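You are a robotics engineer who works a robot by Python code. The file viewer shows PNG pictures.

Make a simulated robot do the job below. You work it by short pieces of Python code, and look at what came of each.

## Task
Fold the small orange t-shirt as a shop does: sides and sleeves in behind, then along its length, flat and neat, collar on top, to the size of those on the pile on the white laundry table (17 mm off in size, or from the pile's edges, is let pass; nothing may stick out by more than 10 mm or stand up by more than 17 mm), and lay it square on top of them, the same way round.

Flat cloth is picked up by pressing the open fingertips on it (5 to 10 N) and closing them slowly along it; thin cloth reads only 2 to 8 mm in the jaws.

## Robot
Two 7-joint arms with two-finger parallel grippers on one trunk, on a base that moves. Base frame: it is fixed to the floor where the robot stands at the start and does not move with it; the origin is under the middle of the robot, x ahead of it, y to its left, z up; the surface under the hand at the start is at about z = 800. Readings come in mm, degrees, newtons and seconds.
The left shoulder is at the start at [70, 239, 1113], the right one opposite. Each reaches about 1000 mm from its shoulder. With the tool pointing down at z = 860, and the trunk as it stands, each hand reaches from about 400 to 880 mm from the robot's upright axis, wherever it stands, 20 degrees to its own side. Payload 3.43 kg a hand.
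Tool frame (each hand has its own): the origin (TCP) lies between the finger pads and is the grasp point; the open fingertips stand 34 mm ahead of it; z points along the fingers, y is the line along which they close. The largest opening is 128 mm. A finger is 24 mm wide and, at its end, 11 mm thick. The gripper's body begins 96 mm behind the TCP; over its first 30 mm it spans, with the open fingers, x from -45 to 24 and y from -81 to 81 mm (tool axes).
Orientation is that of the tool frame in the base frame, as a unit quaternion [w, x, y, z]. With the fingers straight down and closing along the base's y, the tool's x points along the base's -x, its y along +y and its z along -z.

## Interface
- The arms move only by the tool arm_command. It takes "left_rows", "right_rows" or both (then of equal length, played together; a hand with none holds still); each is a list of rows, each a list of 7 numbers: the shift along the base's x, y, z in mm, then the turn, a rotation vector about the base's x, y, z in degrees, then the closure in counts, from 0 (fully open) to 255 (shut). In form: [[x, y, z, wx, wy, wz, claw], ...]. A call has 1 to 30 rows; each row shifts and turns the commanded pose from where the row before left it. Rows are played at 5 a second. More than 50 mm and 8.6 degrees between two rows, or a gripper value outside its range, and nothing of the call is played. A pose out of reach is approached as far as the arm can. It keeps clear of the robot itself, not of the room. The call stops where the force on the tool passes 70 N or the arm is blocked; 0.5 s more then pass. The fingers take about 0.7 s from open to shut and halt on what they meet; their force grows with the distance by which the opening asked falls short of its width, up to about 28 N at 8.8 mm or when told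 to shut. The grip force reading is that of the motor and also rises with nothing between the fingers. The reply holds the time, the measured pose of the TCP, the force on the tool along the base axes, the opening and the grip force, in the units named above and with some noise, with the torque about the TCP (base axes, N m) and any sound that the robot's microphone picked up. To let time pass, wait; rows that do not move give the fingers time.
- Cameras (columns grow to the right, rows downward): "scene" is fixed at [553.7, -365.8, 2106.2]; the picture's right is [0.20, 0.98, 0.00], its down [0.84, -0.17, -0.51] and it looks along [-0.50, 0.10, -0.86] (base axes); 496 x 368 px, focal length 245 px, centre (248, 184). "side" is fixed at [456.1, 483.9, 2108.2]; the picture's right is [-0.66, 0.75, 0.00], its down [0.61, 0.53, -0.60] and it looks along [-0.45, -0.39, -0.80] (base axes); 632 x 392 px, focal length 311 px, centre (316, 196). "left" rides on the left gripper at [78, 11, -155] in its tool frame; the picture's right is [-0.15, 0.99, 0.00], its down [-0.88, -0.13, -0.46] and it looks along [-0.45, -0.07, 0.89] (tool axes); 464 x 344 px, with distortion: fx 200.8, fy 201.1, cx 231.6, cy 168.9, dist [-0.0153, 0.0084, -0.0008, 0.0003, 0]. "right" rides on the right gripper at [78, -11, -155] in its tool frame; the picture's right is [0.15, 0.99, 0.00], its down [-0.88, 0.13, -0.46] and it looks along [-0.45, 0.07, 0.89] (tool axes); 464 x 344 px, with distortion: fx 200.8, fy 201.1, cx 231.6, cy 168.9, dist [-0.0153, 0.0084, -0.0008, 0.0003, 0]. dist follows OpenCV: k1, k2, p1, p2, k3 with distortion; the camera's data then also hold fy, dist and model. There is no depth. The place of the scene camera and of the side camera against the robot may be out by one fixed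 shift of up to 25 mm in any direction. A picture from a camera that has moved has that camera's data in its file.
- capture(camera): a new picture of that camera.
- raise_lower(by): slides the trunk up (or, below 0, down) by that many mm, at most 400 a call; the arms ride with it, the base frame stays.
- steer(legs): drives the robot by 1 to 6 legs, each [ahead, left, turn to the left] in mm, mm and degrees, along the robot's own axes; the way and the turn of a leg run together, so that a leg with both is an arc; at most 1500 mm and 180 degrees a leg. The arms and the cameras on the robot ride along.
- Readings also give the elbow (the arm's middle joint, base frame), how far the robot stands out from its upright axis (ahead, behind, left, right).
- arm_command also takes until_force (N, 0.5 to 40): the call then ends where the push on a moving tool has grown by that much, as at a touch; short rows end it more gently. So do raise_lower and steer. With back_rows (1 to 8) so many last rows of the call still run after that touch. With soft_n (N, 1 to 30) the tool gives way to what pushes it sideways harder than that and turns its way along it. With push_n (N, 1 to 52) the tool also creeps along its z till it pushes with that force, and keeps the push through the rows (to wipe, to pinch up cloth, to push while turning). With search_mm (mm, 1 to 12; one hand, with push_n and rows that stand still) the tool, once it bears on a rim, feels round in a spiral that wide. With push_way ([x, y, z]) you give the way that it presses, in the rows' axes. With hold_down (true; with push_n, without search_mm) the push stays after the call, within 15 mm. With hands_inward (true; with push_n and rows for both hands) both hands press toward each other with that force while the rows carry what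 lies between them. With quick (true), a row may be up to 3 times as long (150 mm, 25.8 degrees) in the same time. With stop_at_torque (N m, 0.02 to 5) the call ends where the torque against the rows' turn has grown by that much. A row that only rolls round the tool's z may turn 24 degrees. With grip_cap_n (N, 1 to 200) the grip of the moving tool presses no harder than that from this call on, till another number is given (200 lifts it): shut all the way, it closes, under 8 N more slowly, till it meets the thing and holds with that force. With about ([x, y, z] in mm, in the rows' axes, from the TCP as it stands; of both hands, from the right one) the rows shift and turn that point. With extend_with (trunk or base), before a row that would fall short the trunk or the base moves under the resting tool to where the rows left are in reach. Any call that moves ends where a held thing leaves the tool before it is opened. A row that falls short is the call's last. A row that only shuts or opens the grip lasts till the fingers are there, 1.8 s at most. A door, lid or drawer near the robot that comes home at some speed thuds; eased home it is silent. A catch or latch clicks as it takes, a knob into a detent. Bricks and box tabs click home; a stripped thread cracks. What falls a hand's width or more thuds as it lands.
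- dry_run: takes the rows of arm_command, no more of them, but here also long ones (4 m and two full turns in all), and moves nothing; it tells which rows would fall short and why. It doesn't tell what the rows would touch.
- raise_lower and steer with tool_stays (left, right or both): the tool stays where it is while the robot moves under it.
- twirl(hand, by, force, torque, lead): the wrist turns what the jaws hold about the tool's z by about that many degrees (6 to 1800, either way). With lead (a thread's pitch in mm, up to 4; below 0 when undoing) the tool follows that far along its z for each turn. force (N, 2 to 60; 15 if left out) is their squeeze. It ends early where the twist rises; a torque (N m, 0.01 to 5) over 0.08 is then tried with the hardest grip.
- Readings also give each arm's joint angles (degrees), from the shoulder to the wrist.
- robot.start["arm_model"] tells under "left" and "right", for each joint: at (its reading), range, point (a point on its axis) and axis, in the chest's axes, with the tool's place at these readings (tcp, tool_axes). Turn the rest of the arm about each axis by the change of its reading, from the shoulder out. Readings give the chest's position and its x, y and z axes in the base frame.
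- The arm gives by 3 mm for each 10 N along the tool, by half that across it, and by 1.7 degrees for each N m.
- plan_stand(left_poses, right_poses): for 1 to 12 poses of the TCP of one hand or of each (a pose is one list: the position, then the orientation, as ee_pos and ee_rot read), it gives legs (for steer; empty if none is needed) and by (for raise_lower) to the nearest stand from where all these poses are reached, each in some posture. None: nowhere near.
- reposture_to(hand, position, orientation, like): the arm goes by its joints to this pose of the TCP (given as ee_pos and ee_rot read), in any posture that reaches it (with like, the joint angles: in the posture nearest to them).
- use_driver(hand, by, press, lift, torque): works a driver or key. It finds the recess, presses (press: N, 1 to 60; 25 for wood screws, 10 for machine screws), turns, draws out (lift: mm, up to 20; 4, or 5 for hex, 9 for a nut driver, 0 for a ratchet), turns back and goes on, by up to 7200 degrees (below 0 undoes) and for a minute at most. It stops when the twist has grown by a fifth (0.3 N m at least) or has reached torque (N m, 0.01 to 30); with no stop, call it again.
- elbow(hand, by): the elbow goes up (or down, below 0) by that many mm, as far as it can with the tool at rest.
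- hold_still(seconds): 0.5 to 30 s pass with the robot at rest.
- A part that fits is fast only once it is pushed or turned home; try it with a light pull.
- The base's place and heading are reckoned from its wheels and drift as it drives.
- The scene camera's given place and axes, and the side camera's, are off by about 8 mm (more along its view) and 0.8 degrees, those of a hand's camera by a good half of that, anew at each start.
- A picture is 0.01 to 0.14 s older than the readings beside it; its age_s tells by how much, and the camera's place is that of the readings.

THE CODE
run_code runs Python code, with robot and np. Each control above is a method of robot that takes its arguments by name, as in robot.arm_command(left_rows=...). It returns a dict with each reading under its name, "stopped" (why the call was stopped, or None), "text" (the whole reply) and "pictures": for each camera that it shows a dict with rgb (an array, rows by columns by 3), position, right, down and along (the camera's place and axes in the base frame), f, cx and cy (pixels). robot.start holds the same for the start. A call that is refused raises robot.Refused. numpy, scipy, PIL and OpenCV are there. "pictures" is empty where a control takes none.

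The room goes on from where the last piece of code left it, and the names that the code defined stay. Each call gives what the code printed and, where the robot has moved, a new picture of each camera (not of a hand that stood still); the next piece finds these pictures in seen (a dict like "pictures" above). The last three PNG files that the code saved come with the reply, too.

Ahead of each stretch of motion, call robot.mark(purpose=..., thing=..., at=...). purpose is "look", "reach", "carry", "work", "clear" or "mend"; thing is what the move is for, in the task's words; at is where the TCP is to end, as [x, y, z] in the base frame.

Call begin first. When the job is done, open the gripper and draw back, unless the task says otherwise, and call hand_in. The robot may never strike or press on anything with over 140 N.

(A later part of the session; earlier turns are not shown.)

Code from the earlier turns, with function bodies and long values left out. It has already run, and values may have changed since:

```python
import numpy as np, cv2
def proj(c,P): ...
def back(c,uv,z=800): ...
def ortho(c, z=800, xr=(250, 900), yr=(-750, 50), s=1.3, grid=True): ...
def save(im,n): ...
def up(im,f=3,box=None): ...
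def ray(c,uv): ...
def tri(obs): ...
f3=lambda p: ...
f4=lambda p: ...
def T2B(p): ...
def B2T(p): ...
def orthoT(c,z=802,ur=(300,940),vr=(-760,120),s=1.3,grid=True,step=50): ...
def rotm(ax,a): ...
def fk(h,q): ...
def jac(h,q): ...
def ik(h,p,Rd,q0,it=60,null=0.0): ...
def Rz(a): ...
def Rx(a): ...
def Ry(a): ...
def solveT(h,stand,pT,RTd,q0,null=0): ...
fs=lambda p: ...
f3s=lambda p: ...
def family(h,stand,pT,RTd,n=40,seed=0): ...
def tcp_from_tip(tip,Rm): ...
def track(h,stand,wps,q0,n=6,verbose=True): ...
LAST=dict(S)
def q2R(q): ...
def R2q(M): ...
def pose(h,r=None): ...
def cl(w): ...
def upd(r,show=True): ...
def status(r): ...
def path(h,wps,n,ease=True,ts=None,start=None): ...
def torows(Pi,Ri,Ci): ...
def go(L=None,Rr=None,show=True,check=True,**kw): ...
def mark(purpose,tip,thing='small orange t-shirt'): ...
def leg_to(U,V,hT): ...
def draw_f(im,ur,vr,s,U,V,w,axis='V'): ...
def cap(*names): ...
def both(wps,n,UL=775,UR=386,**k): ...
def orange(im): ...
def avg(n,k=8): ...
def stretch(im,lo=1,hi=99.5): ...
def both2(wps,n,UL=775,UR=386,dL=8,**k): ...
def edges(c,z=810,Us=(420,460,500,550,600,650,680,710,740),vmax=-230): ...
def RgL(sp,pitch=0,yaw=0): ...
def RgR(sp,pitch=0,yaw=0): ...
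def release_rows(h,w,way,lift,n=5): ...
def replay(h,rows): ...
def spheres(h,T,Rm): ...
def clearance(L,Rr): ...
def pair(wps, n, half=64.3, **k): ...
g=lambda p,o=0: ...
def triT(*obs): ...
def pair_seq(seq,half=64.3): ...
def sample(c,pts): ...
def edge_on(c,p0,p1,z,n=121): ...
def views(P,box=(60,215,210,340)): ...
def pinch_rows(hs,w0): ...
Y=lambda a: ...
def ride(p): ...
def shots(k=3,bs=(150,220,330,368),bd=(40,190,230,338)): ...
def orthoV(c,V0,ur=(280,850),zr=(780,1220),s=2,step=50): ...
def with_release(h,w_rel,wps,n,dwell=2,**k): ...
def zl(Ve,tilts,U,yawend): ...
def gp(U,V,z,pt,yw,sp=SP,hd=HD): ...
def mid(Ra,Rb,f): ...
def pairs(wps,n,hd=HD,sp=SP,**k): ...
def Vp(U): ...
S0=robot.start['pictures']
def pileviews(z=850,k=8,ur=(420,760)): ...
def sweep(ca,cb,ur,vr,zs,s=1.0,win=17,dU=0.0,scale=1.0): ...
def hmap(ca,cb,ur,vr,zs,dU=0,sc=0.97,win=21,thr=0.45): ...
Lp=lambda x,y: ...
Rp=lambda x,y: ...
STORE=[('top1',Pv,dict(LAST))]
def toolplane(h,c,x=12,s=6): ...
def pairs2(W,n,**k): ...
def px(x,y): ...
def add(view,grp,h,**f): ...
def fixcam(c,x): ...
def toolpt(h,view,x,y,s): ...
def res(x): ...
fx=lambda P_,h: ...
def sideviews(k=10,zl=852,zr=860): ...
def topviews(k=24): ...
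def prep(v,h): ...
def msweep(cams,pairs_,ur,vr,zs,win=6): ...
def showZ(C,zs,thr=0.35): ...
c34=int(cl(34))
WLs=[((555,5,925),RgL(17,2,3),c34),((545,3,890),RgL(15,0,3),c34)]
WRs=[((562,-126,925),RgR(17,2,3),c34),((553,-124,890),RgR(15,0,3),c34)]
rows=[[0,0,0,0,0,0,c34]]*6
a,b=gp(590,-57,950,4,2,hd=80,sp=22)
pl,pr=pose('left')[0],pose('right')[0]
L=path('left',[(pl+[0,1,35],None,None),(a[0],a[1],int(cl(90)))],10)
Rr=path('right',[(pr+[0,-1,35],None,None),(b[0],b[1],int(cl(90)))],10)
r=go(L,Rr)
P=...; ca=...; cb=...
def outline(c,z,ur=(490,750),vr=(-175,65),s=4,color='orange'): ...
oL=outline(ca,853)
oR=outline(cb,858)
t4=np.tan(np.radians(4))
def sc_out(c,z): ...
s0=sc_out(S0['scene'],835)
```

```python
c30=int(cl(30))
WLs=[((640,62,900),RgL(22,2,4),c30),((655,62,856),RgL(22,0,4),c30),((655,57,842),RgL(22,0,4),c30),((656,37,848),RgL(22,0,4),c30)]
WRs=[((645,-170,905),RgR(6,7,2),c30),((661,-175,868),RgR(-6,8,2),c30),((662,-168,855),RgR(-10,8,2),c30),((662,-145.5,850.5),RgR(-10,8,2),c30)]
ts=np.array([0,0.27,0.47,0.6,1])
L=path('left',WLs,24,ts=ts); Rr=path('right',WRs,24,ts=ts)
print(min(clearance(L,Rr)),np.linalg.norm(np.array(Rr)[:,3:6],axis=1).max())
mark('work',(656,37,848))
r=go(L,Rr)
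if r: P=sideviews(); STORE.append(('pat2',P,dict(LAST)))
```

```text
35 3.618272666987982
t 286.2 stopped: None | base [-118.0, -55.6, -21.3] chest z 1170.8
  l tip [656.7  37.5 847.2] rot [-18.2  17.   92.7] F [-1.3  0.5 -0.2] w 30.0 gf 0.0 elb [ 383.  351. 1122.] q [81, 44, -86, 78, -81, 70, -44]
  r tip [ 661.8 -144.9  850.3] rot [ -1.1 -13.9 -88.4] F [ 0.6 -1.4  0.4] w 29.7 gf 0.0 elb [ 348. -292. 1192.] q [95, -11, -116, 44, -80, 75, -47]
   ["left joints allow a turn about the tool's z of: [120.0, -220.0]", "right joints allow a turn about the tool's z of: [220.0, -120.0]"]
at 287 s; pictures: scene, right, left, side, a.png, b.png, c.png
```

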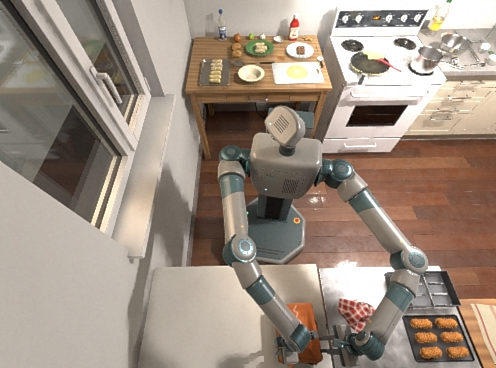

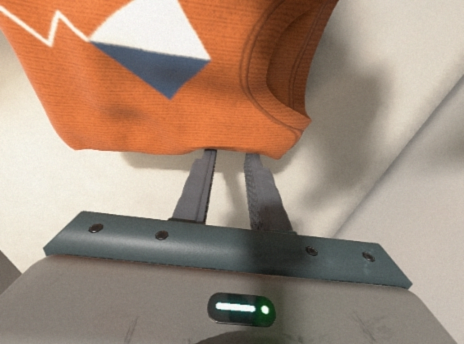

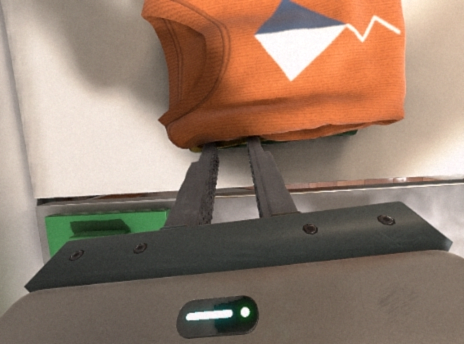

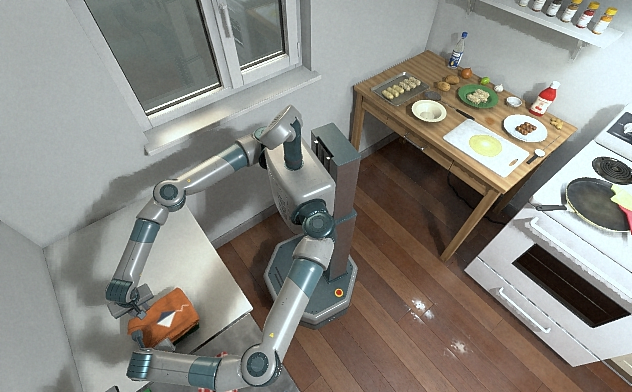

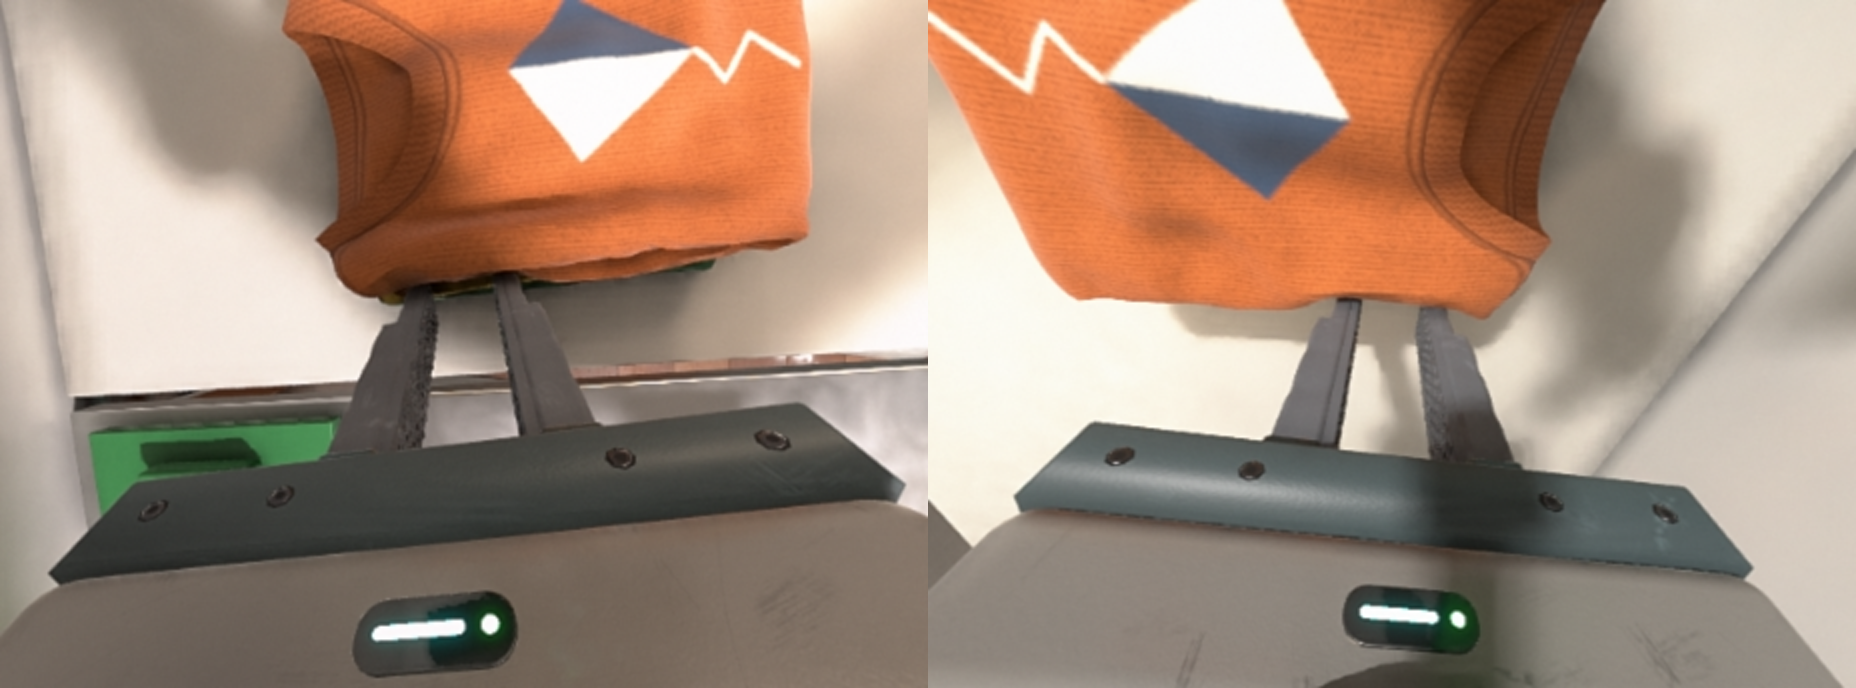

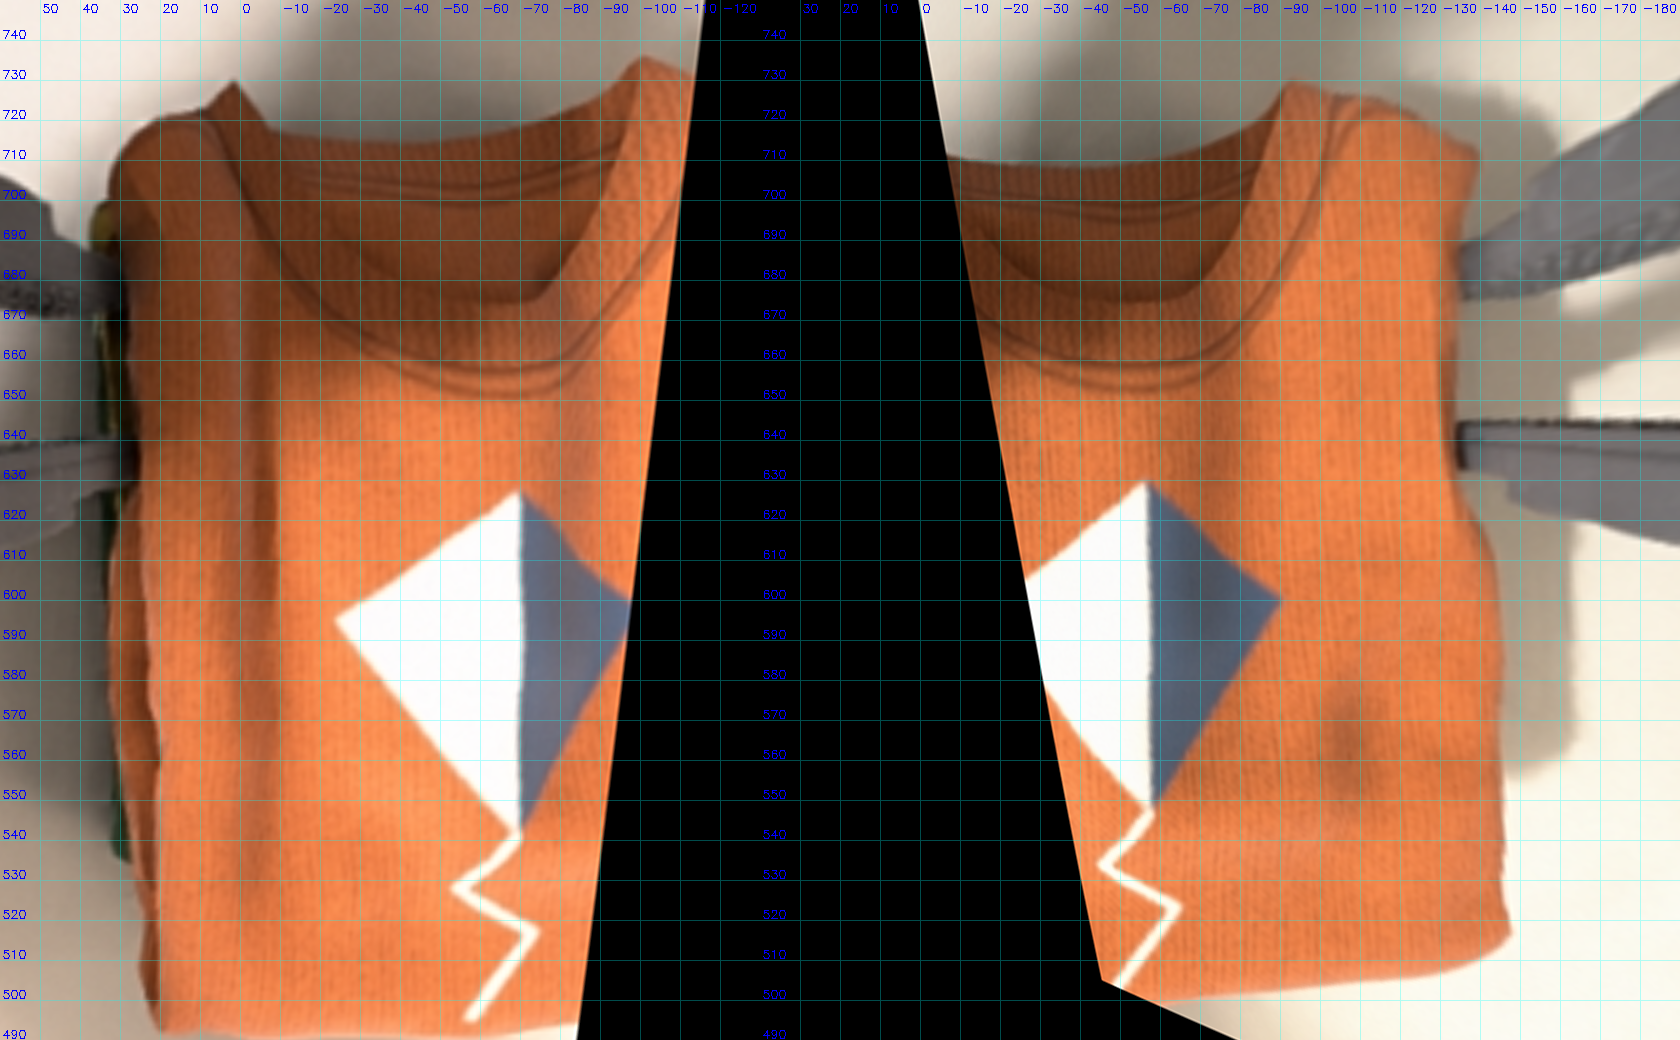

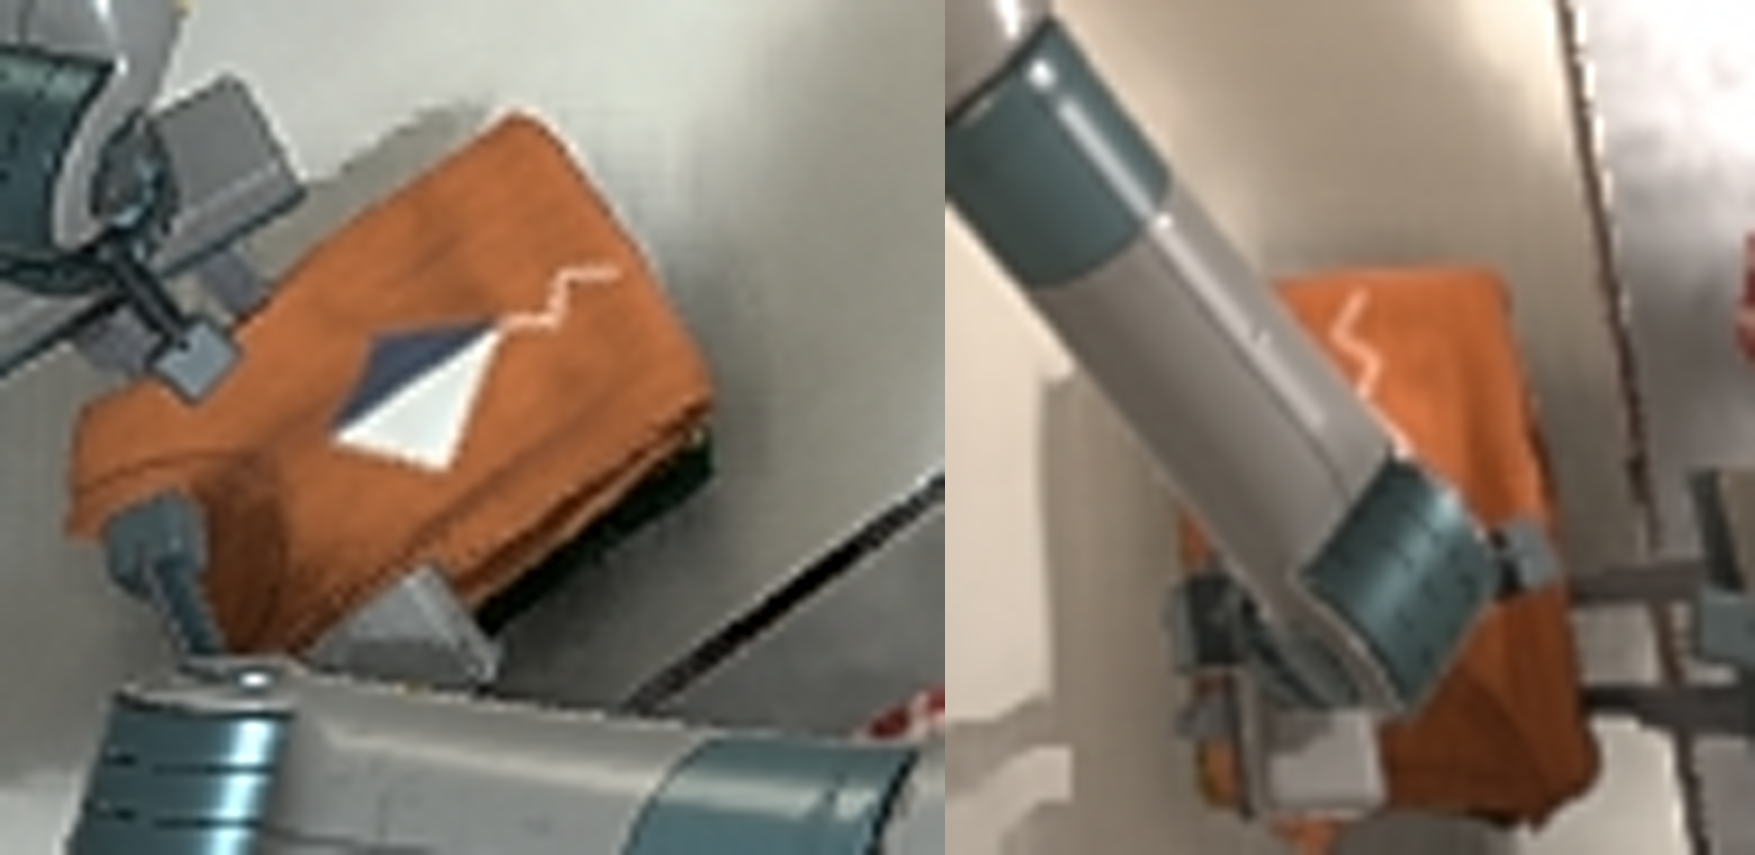

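```python
a,b=gp(600,-57,965,4,2,hd=104,sp=25)
c70=int(cl(70))
WLs=[((657,55,848),RgL(22,0,4),c30),((648,62,895),RgL(23,1,3),c30),(a[0],a[1],c70)]
WRs=[((662,-164,853),RgR(-9,8,2),c30),((652,-174,897),RgR(3,7,2),c30),(b[0],b[1],c70)]
ts=np.array([0,0.3,0.56,1])
L=path('left',WLs,15,ts=ts); Rr=path('right',WRs,15,ts=ts)
print(min(clearance(L,Rr)),np.linalg.norm(np.array(Rr)[:,3:6],axis=1).max())
mark('clear',a[0])
r=go(L,Rr)
if r:
    P,ca,cb,Z,Q=topviews(); STORE.append(('top4',P,dict(LAST)))
    oL=outline(ca,853); oR=outline(cb,858)
    for U in oL:
        if U in oR: print(U,oL[U][0],oR[U][1],'| w',round(oL[U][0]-oR[U][1],1),'| in pile frame',round(oL[U][0]-(U-620)*t4,1),round(oR[U][1]-(U-620)*t4,1))
    save(np.hstack([orthoT(ca,z=855,ur=(490,750),vr=(-170,60),s=4,step=10),orthoT(cb,z=858,ur=(490,750),vr=(-170,60),s=4,step=10)]),'/tmp/c.png')
```

```text
40 5.293719302384276
t 290.3 stopped: None | base [-118.0, -55.6, -21.3] chest z 1170.1
  l tip [596.2  46.6 965.5] rot [-22.8  16.2  89.6] F [-1.2 -0.2 -0.4] w 70.2 gf 0.0 elb [ 348.  410. 1168.] q [88, 53, -81, 96, -79, 75, -36]
  r tip [ 603.7 -160.9  965.4] rot [ 22.2  16.8 -85.8] F [-1.  -1.3 -0.8] w 69.9 gf 0.1 elb [ 317. -482. 1228.] q [99, 15, -99, 70, -63, 68, -54]
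   ["left joints allow a turn about the tool's z of: [130.0, -210.0]", "right joints allow a turn about the tool's z of: [250.0, -120.0]"]
510 24.2 -143.2 | w 167.4 | in pile frame 31.9 -135.5
525 26.5 -150.2 | w 176.7 | in pile frame 33.1 -143.6
540 21.0 -150.5 | w 171.5 | in pile frame 26.6 -144.9
555 27.0 -142.8 | w 169.8 | in pile frame 31.5 -138.3
570 33.8 -149.0 | w 182.8 | in pile frame 37.3 -145.5
585 33.8 -149.2 | w 183.0 | in pile frame 36.2 -146.8
600 35.8 -149.5 | w 185.3 | in pile frame 37.2 -148.1
615 37.0 -149.0 | w 186.0 | in pile frame 37.3 -148.7
630 36.8 -148.5 | w 185.3 | in pile frame 36.1 -149.2
645 37.5 -148.0 | w 185.5 | in pile frame 35.8 -149.7
660 38.5 -147.8 | w 186.3 | in pile frame 35.7 -150.6
675 23.8 -138.8 | w 162.6 | in pile frame 20.0 -142.6
690 27.8 -138.5 | w 166.3 | in pile frame 22.9 -143.4
705 36.0 -144.2 | w 180.2 | in pile frame 30.1 -150.1
720 15.0 -124.2 | w 139.2 | in pile frame 8.0 -131.2
at 290 s; pictures: scene, right, left, side, a.png, b.png, c.png
```

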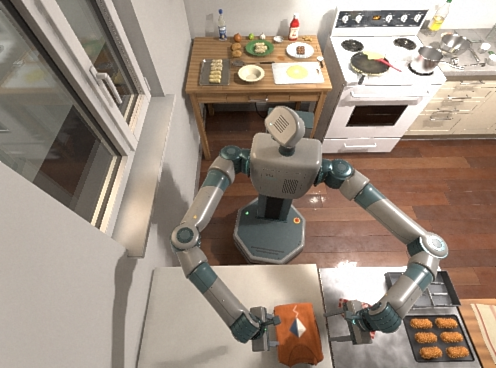

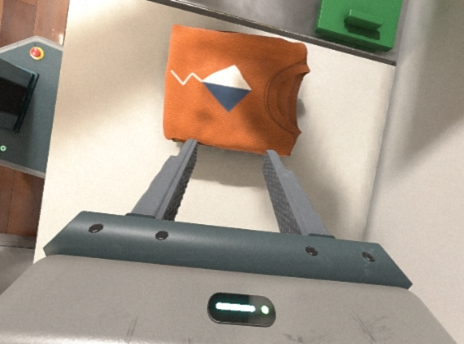

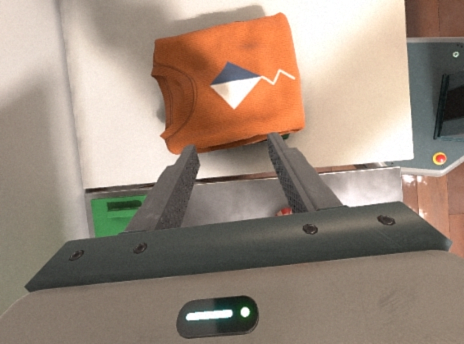

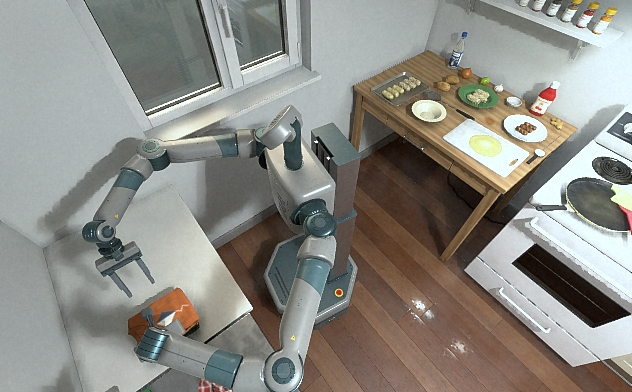

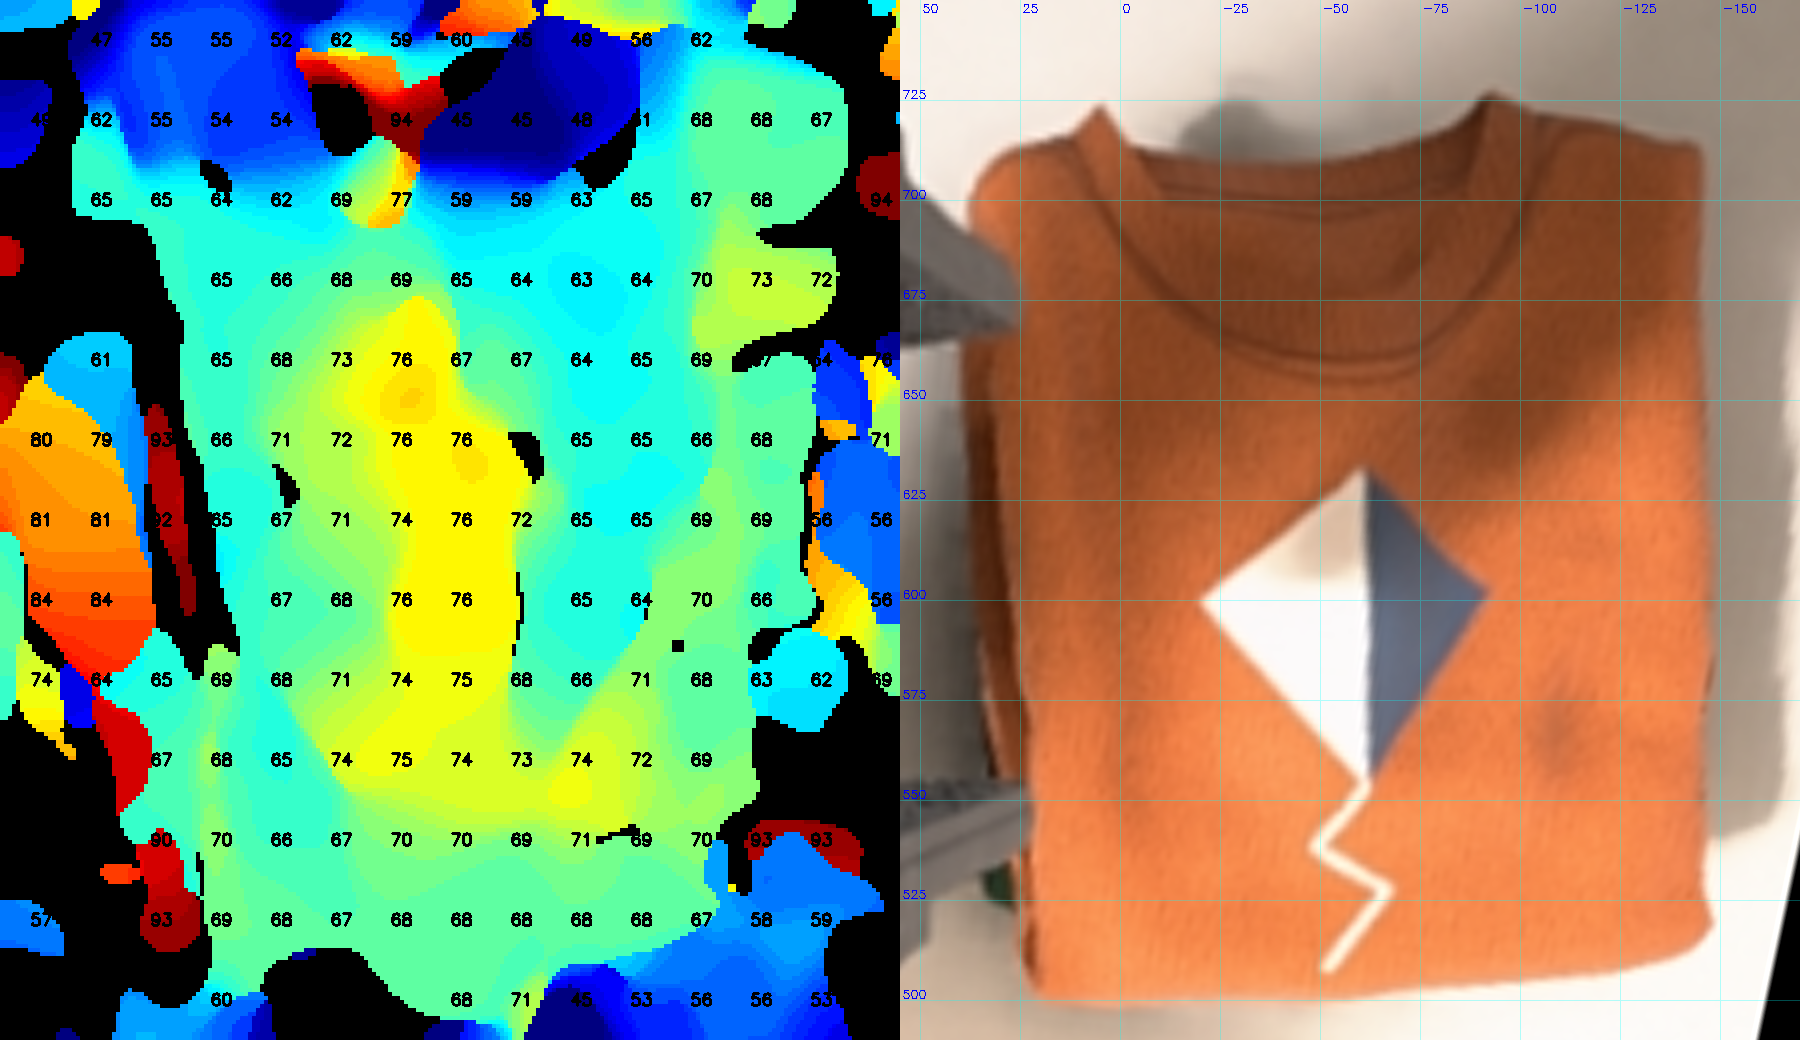

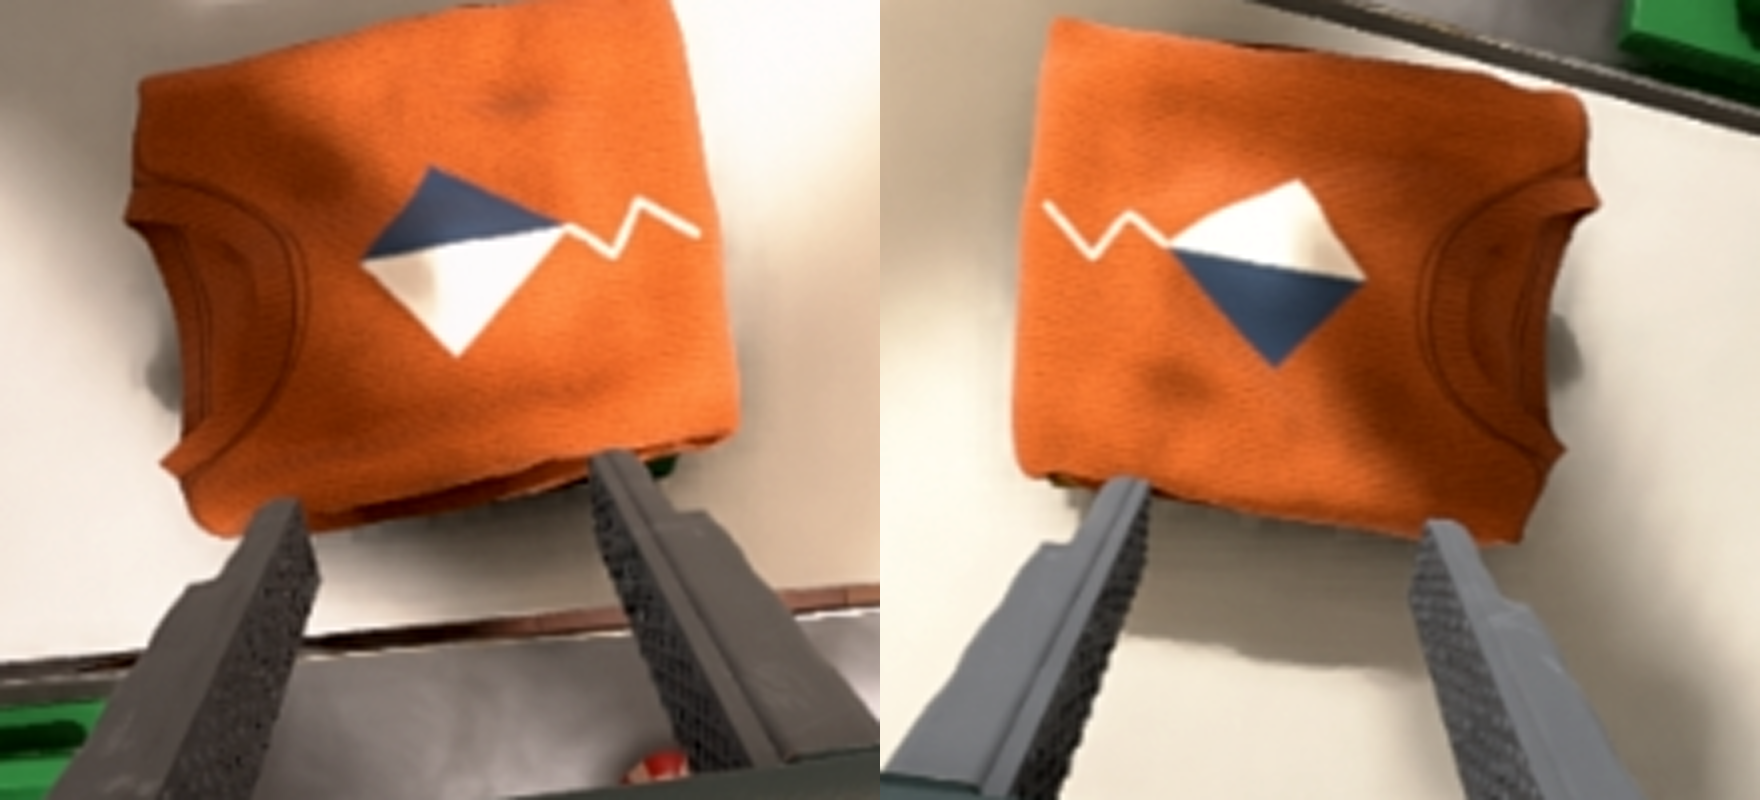

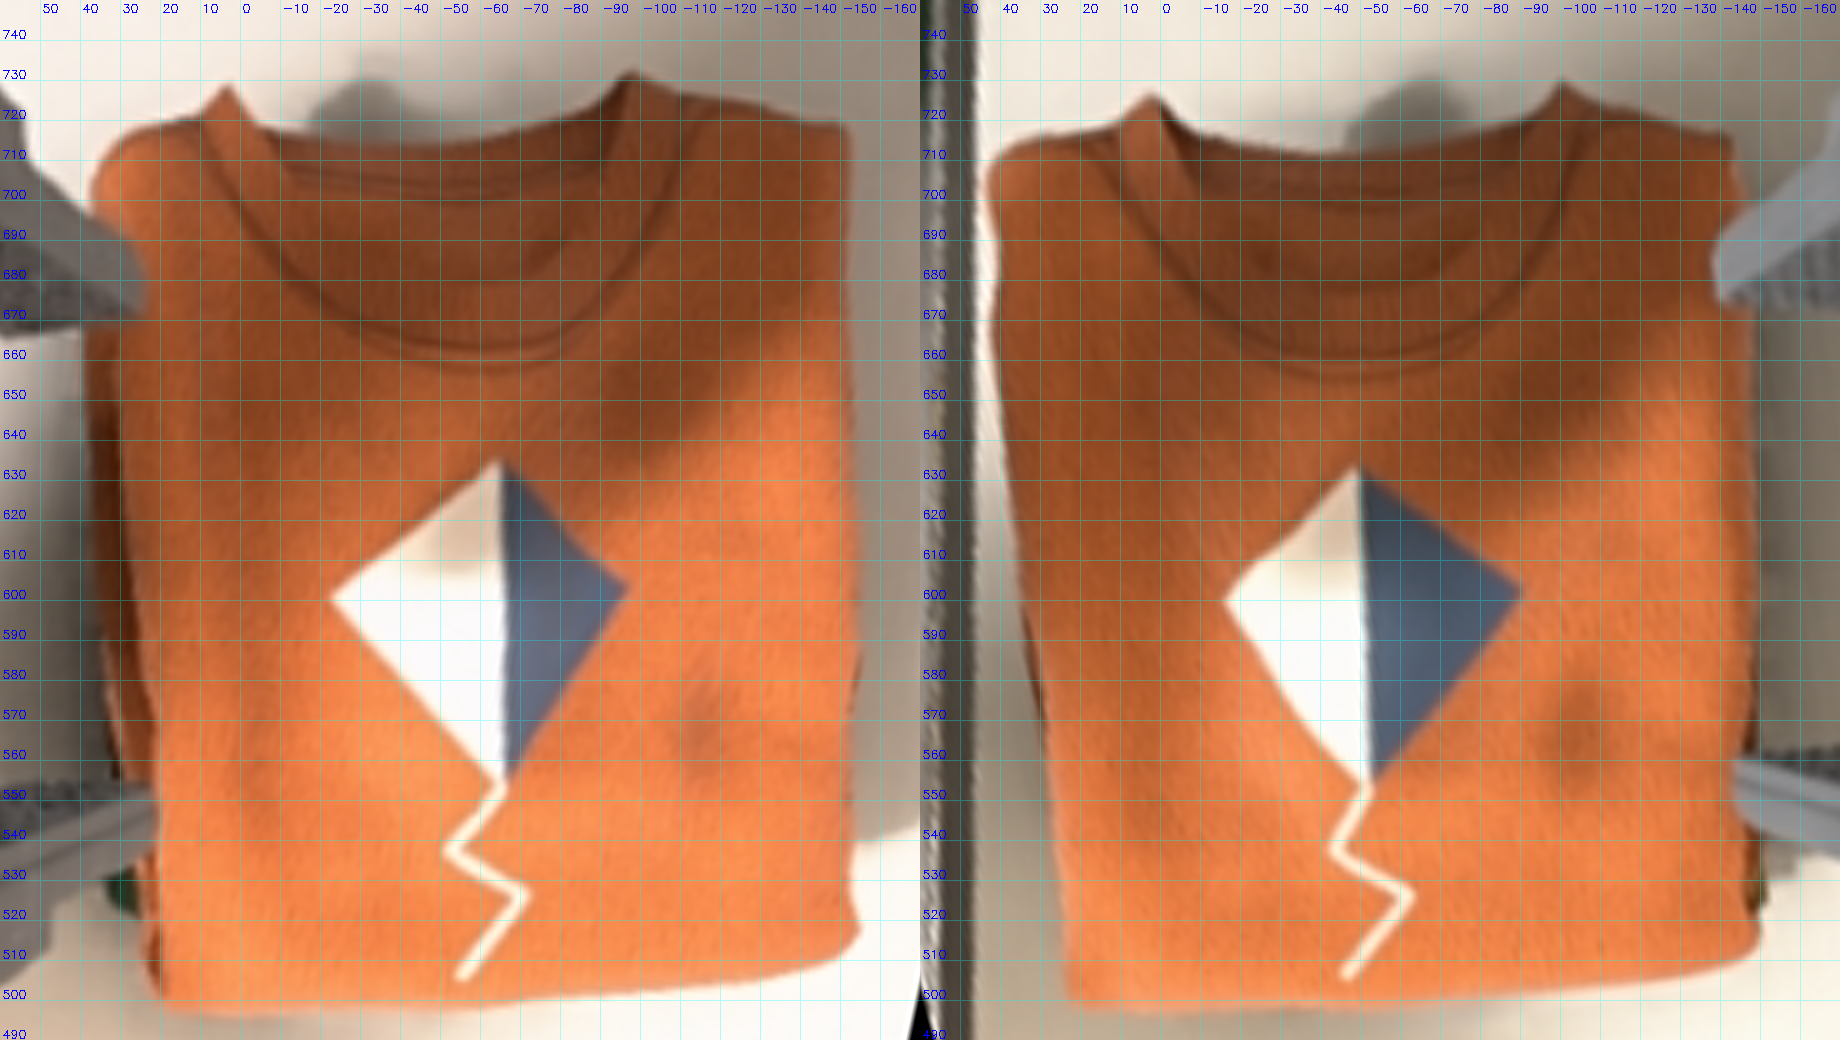

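```python
a,b=gp(480,-57,1010,4,2,hd=130,sp=22)
print(a[0],b[0])
try:
    print(pose('left'),pose('right'))
except Exception as e:
    print('pose',e)
```

```text
[ 475.5   72.9 1010. ] [ 484.5 -186.9 1010. ]
(array([596.2,  46.6, 965.5]), array([[ 0. , -1. ,  0.1],
       [-0.9, -0. , -0.4],
       [ 0.4, -0.1, -0.9]])) (array([ 603.7, -160.9,  965.4]), array([[-0.1,  1. ,  0. ],
       [ 0.9,  0. ,  0.4],
       [ 0.4,  0.1, -0.9]]))
at 290 s; pictures: none, as the robot has not moved
```

```python
a,b=gp(480,-57,1010,4,2,hd=130,sp=22)
mark('clear',a[0])
r=go(path('left',[(a[0],a[1],0)],8),path('right',[(b[0],b[1],0)],8))
print(pose('left')[0],pose('right')[0])
```

```text
t 292.5 stopped: None | base [-118.0, -55.6, -21.3] chest z 1170.7
  l tip [ 475.6   72.8 1009.6] rot [-20.6  13.7  89.8] F [-0.4 -0.3  0.4] w 128.0 gf 0.2 elb [ 294.  465. 1192.] q [94, 63, -79, 119, -78, 79, -21]
  r tip [ 484.4 -187.  1010. ] rot [ 20.3  14.5 -85.9] F [-1.  -0.7 -1. ] w 128.0 gf 0.0 elb [ 263. -561. 1280.] q [107, 27, -100, 99, -66, 65, -36]
   ["left joints allow a turn about the tool's z of: [150.0, -190.0]", "right joints allow a turn about the tool's z of: [250.0, -140.0]"]
[ 475.6   72.8 1009.6] [ 484.4 -187.  1010. ]
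at 292 s; pictures: scene, right, left, side
```

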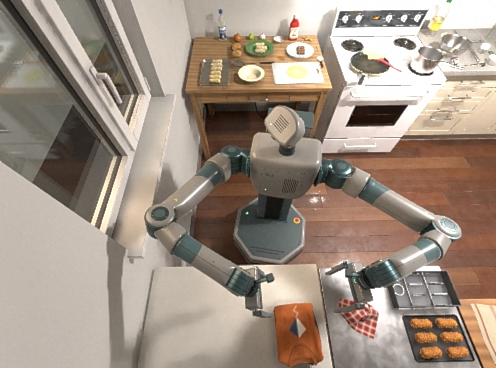

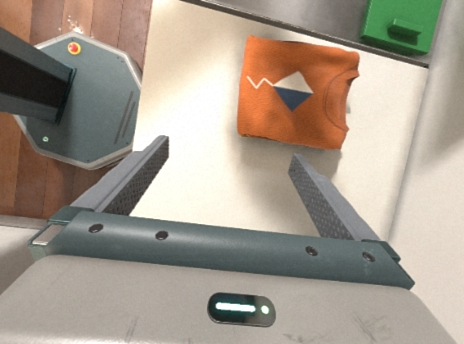

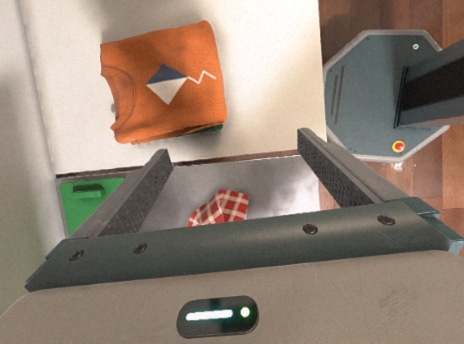

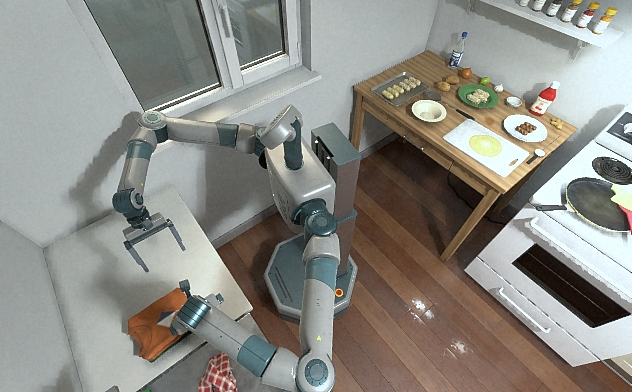

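Request:
hand_in()

```text
Handed in.
```

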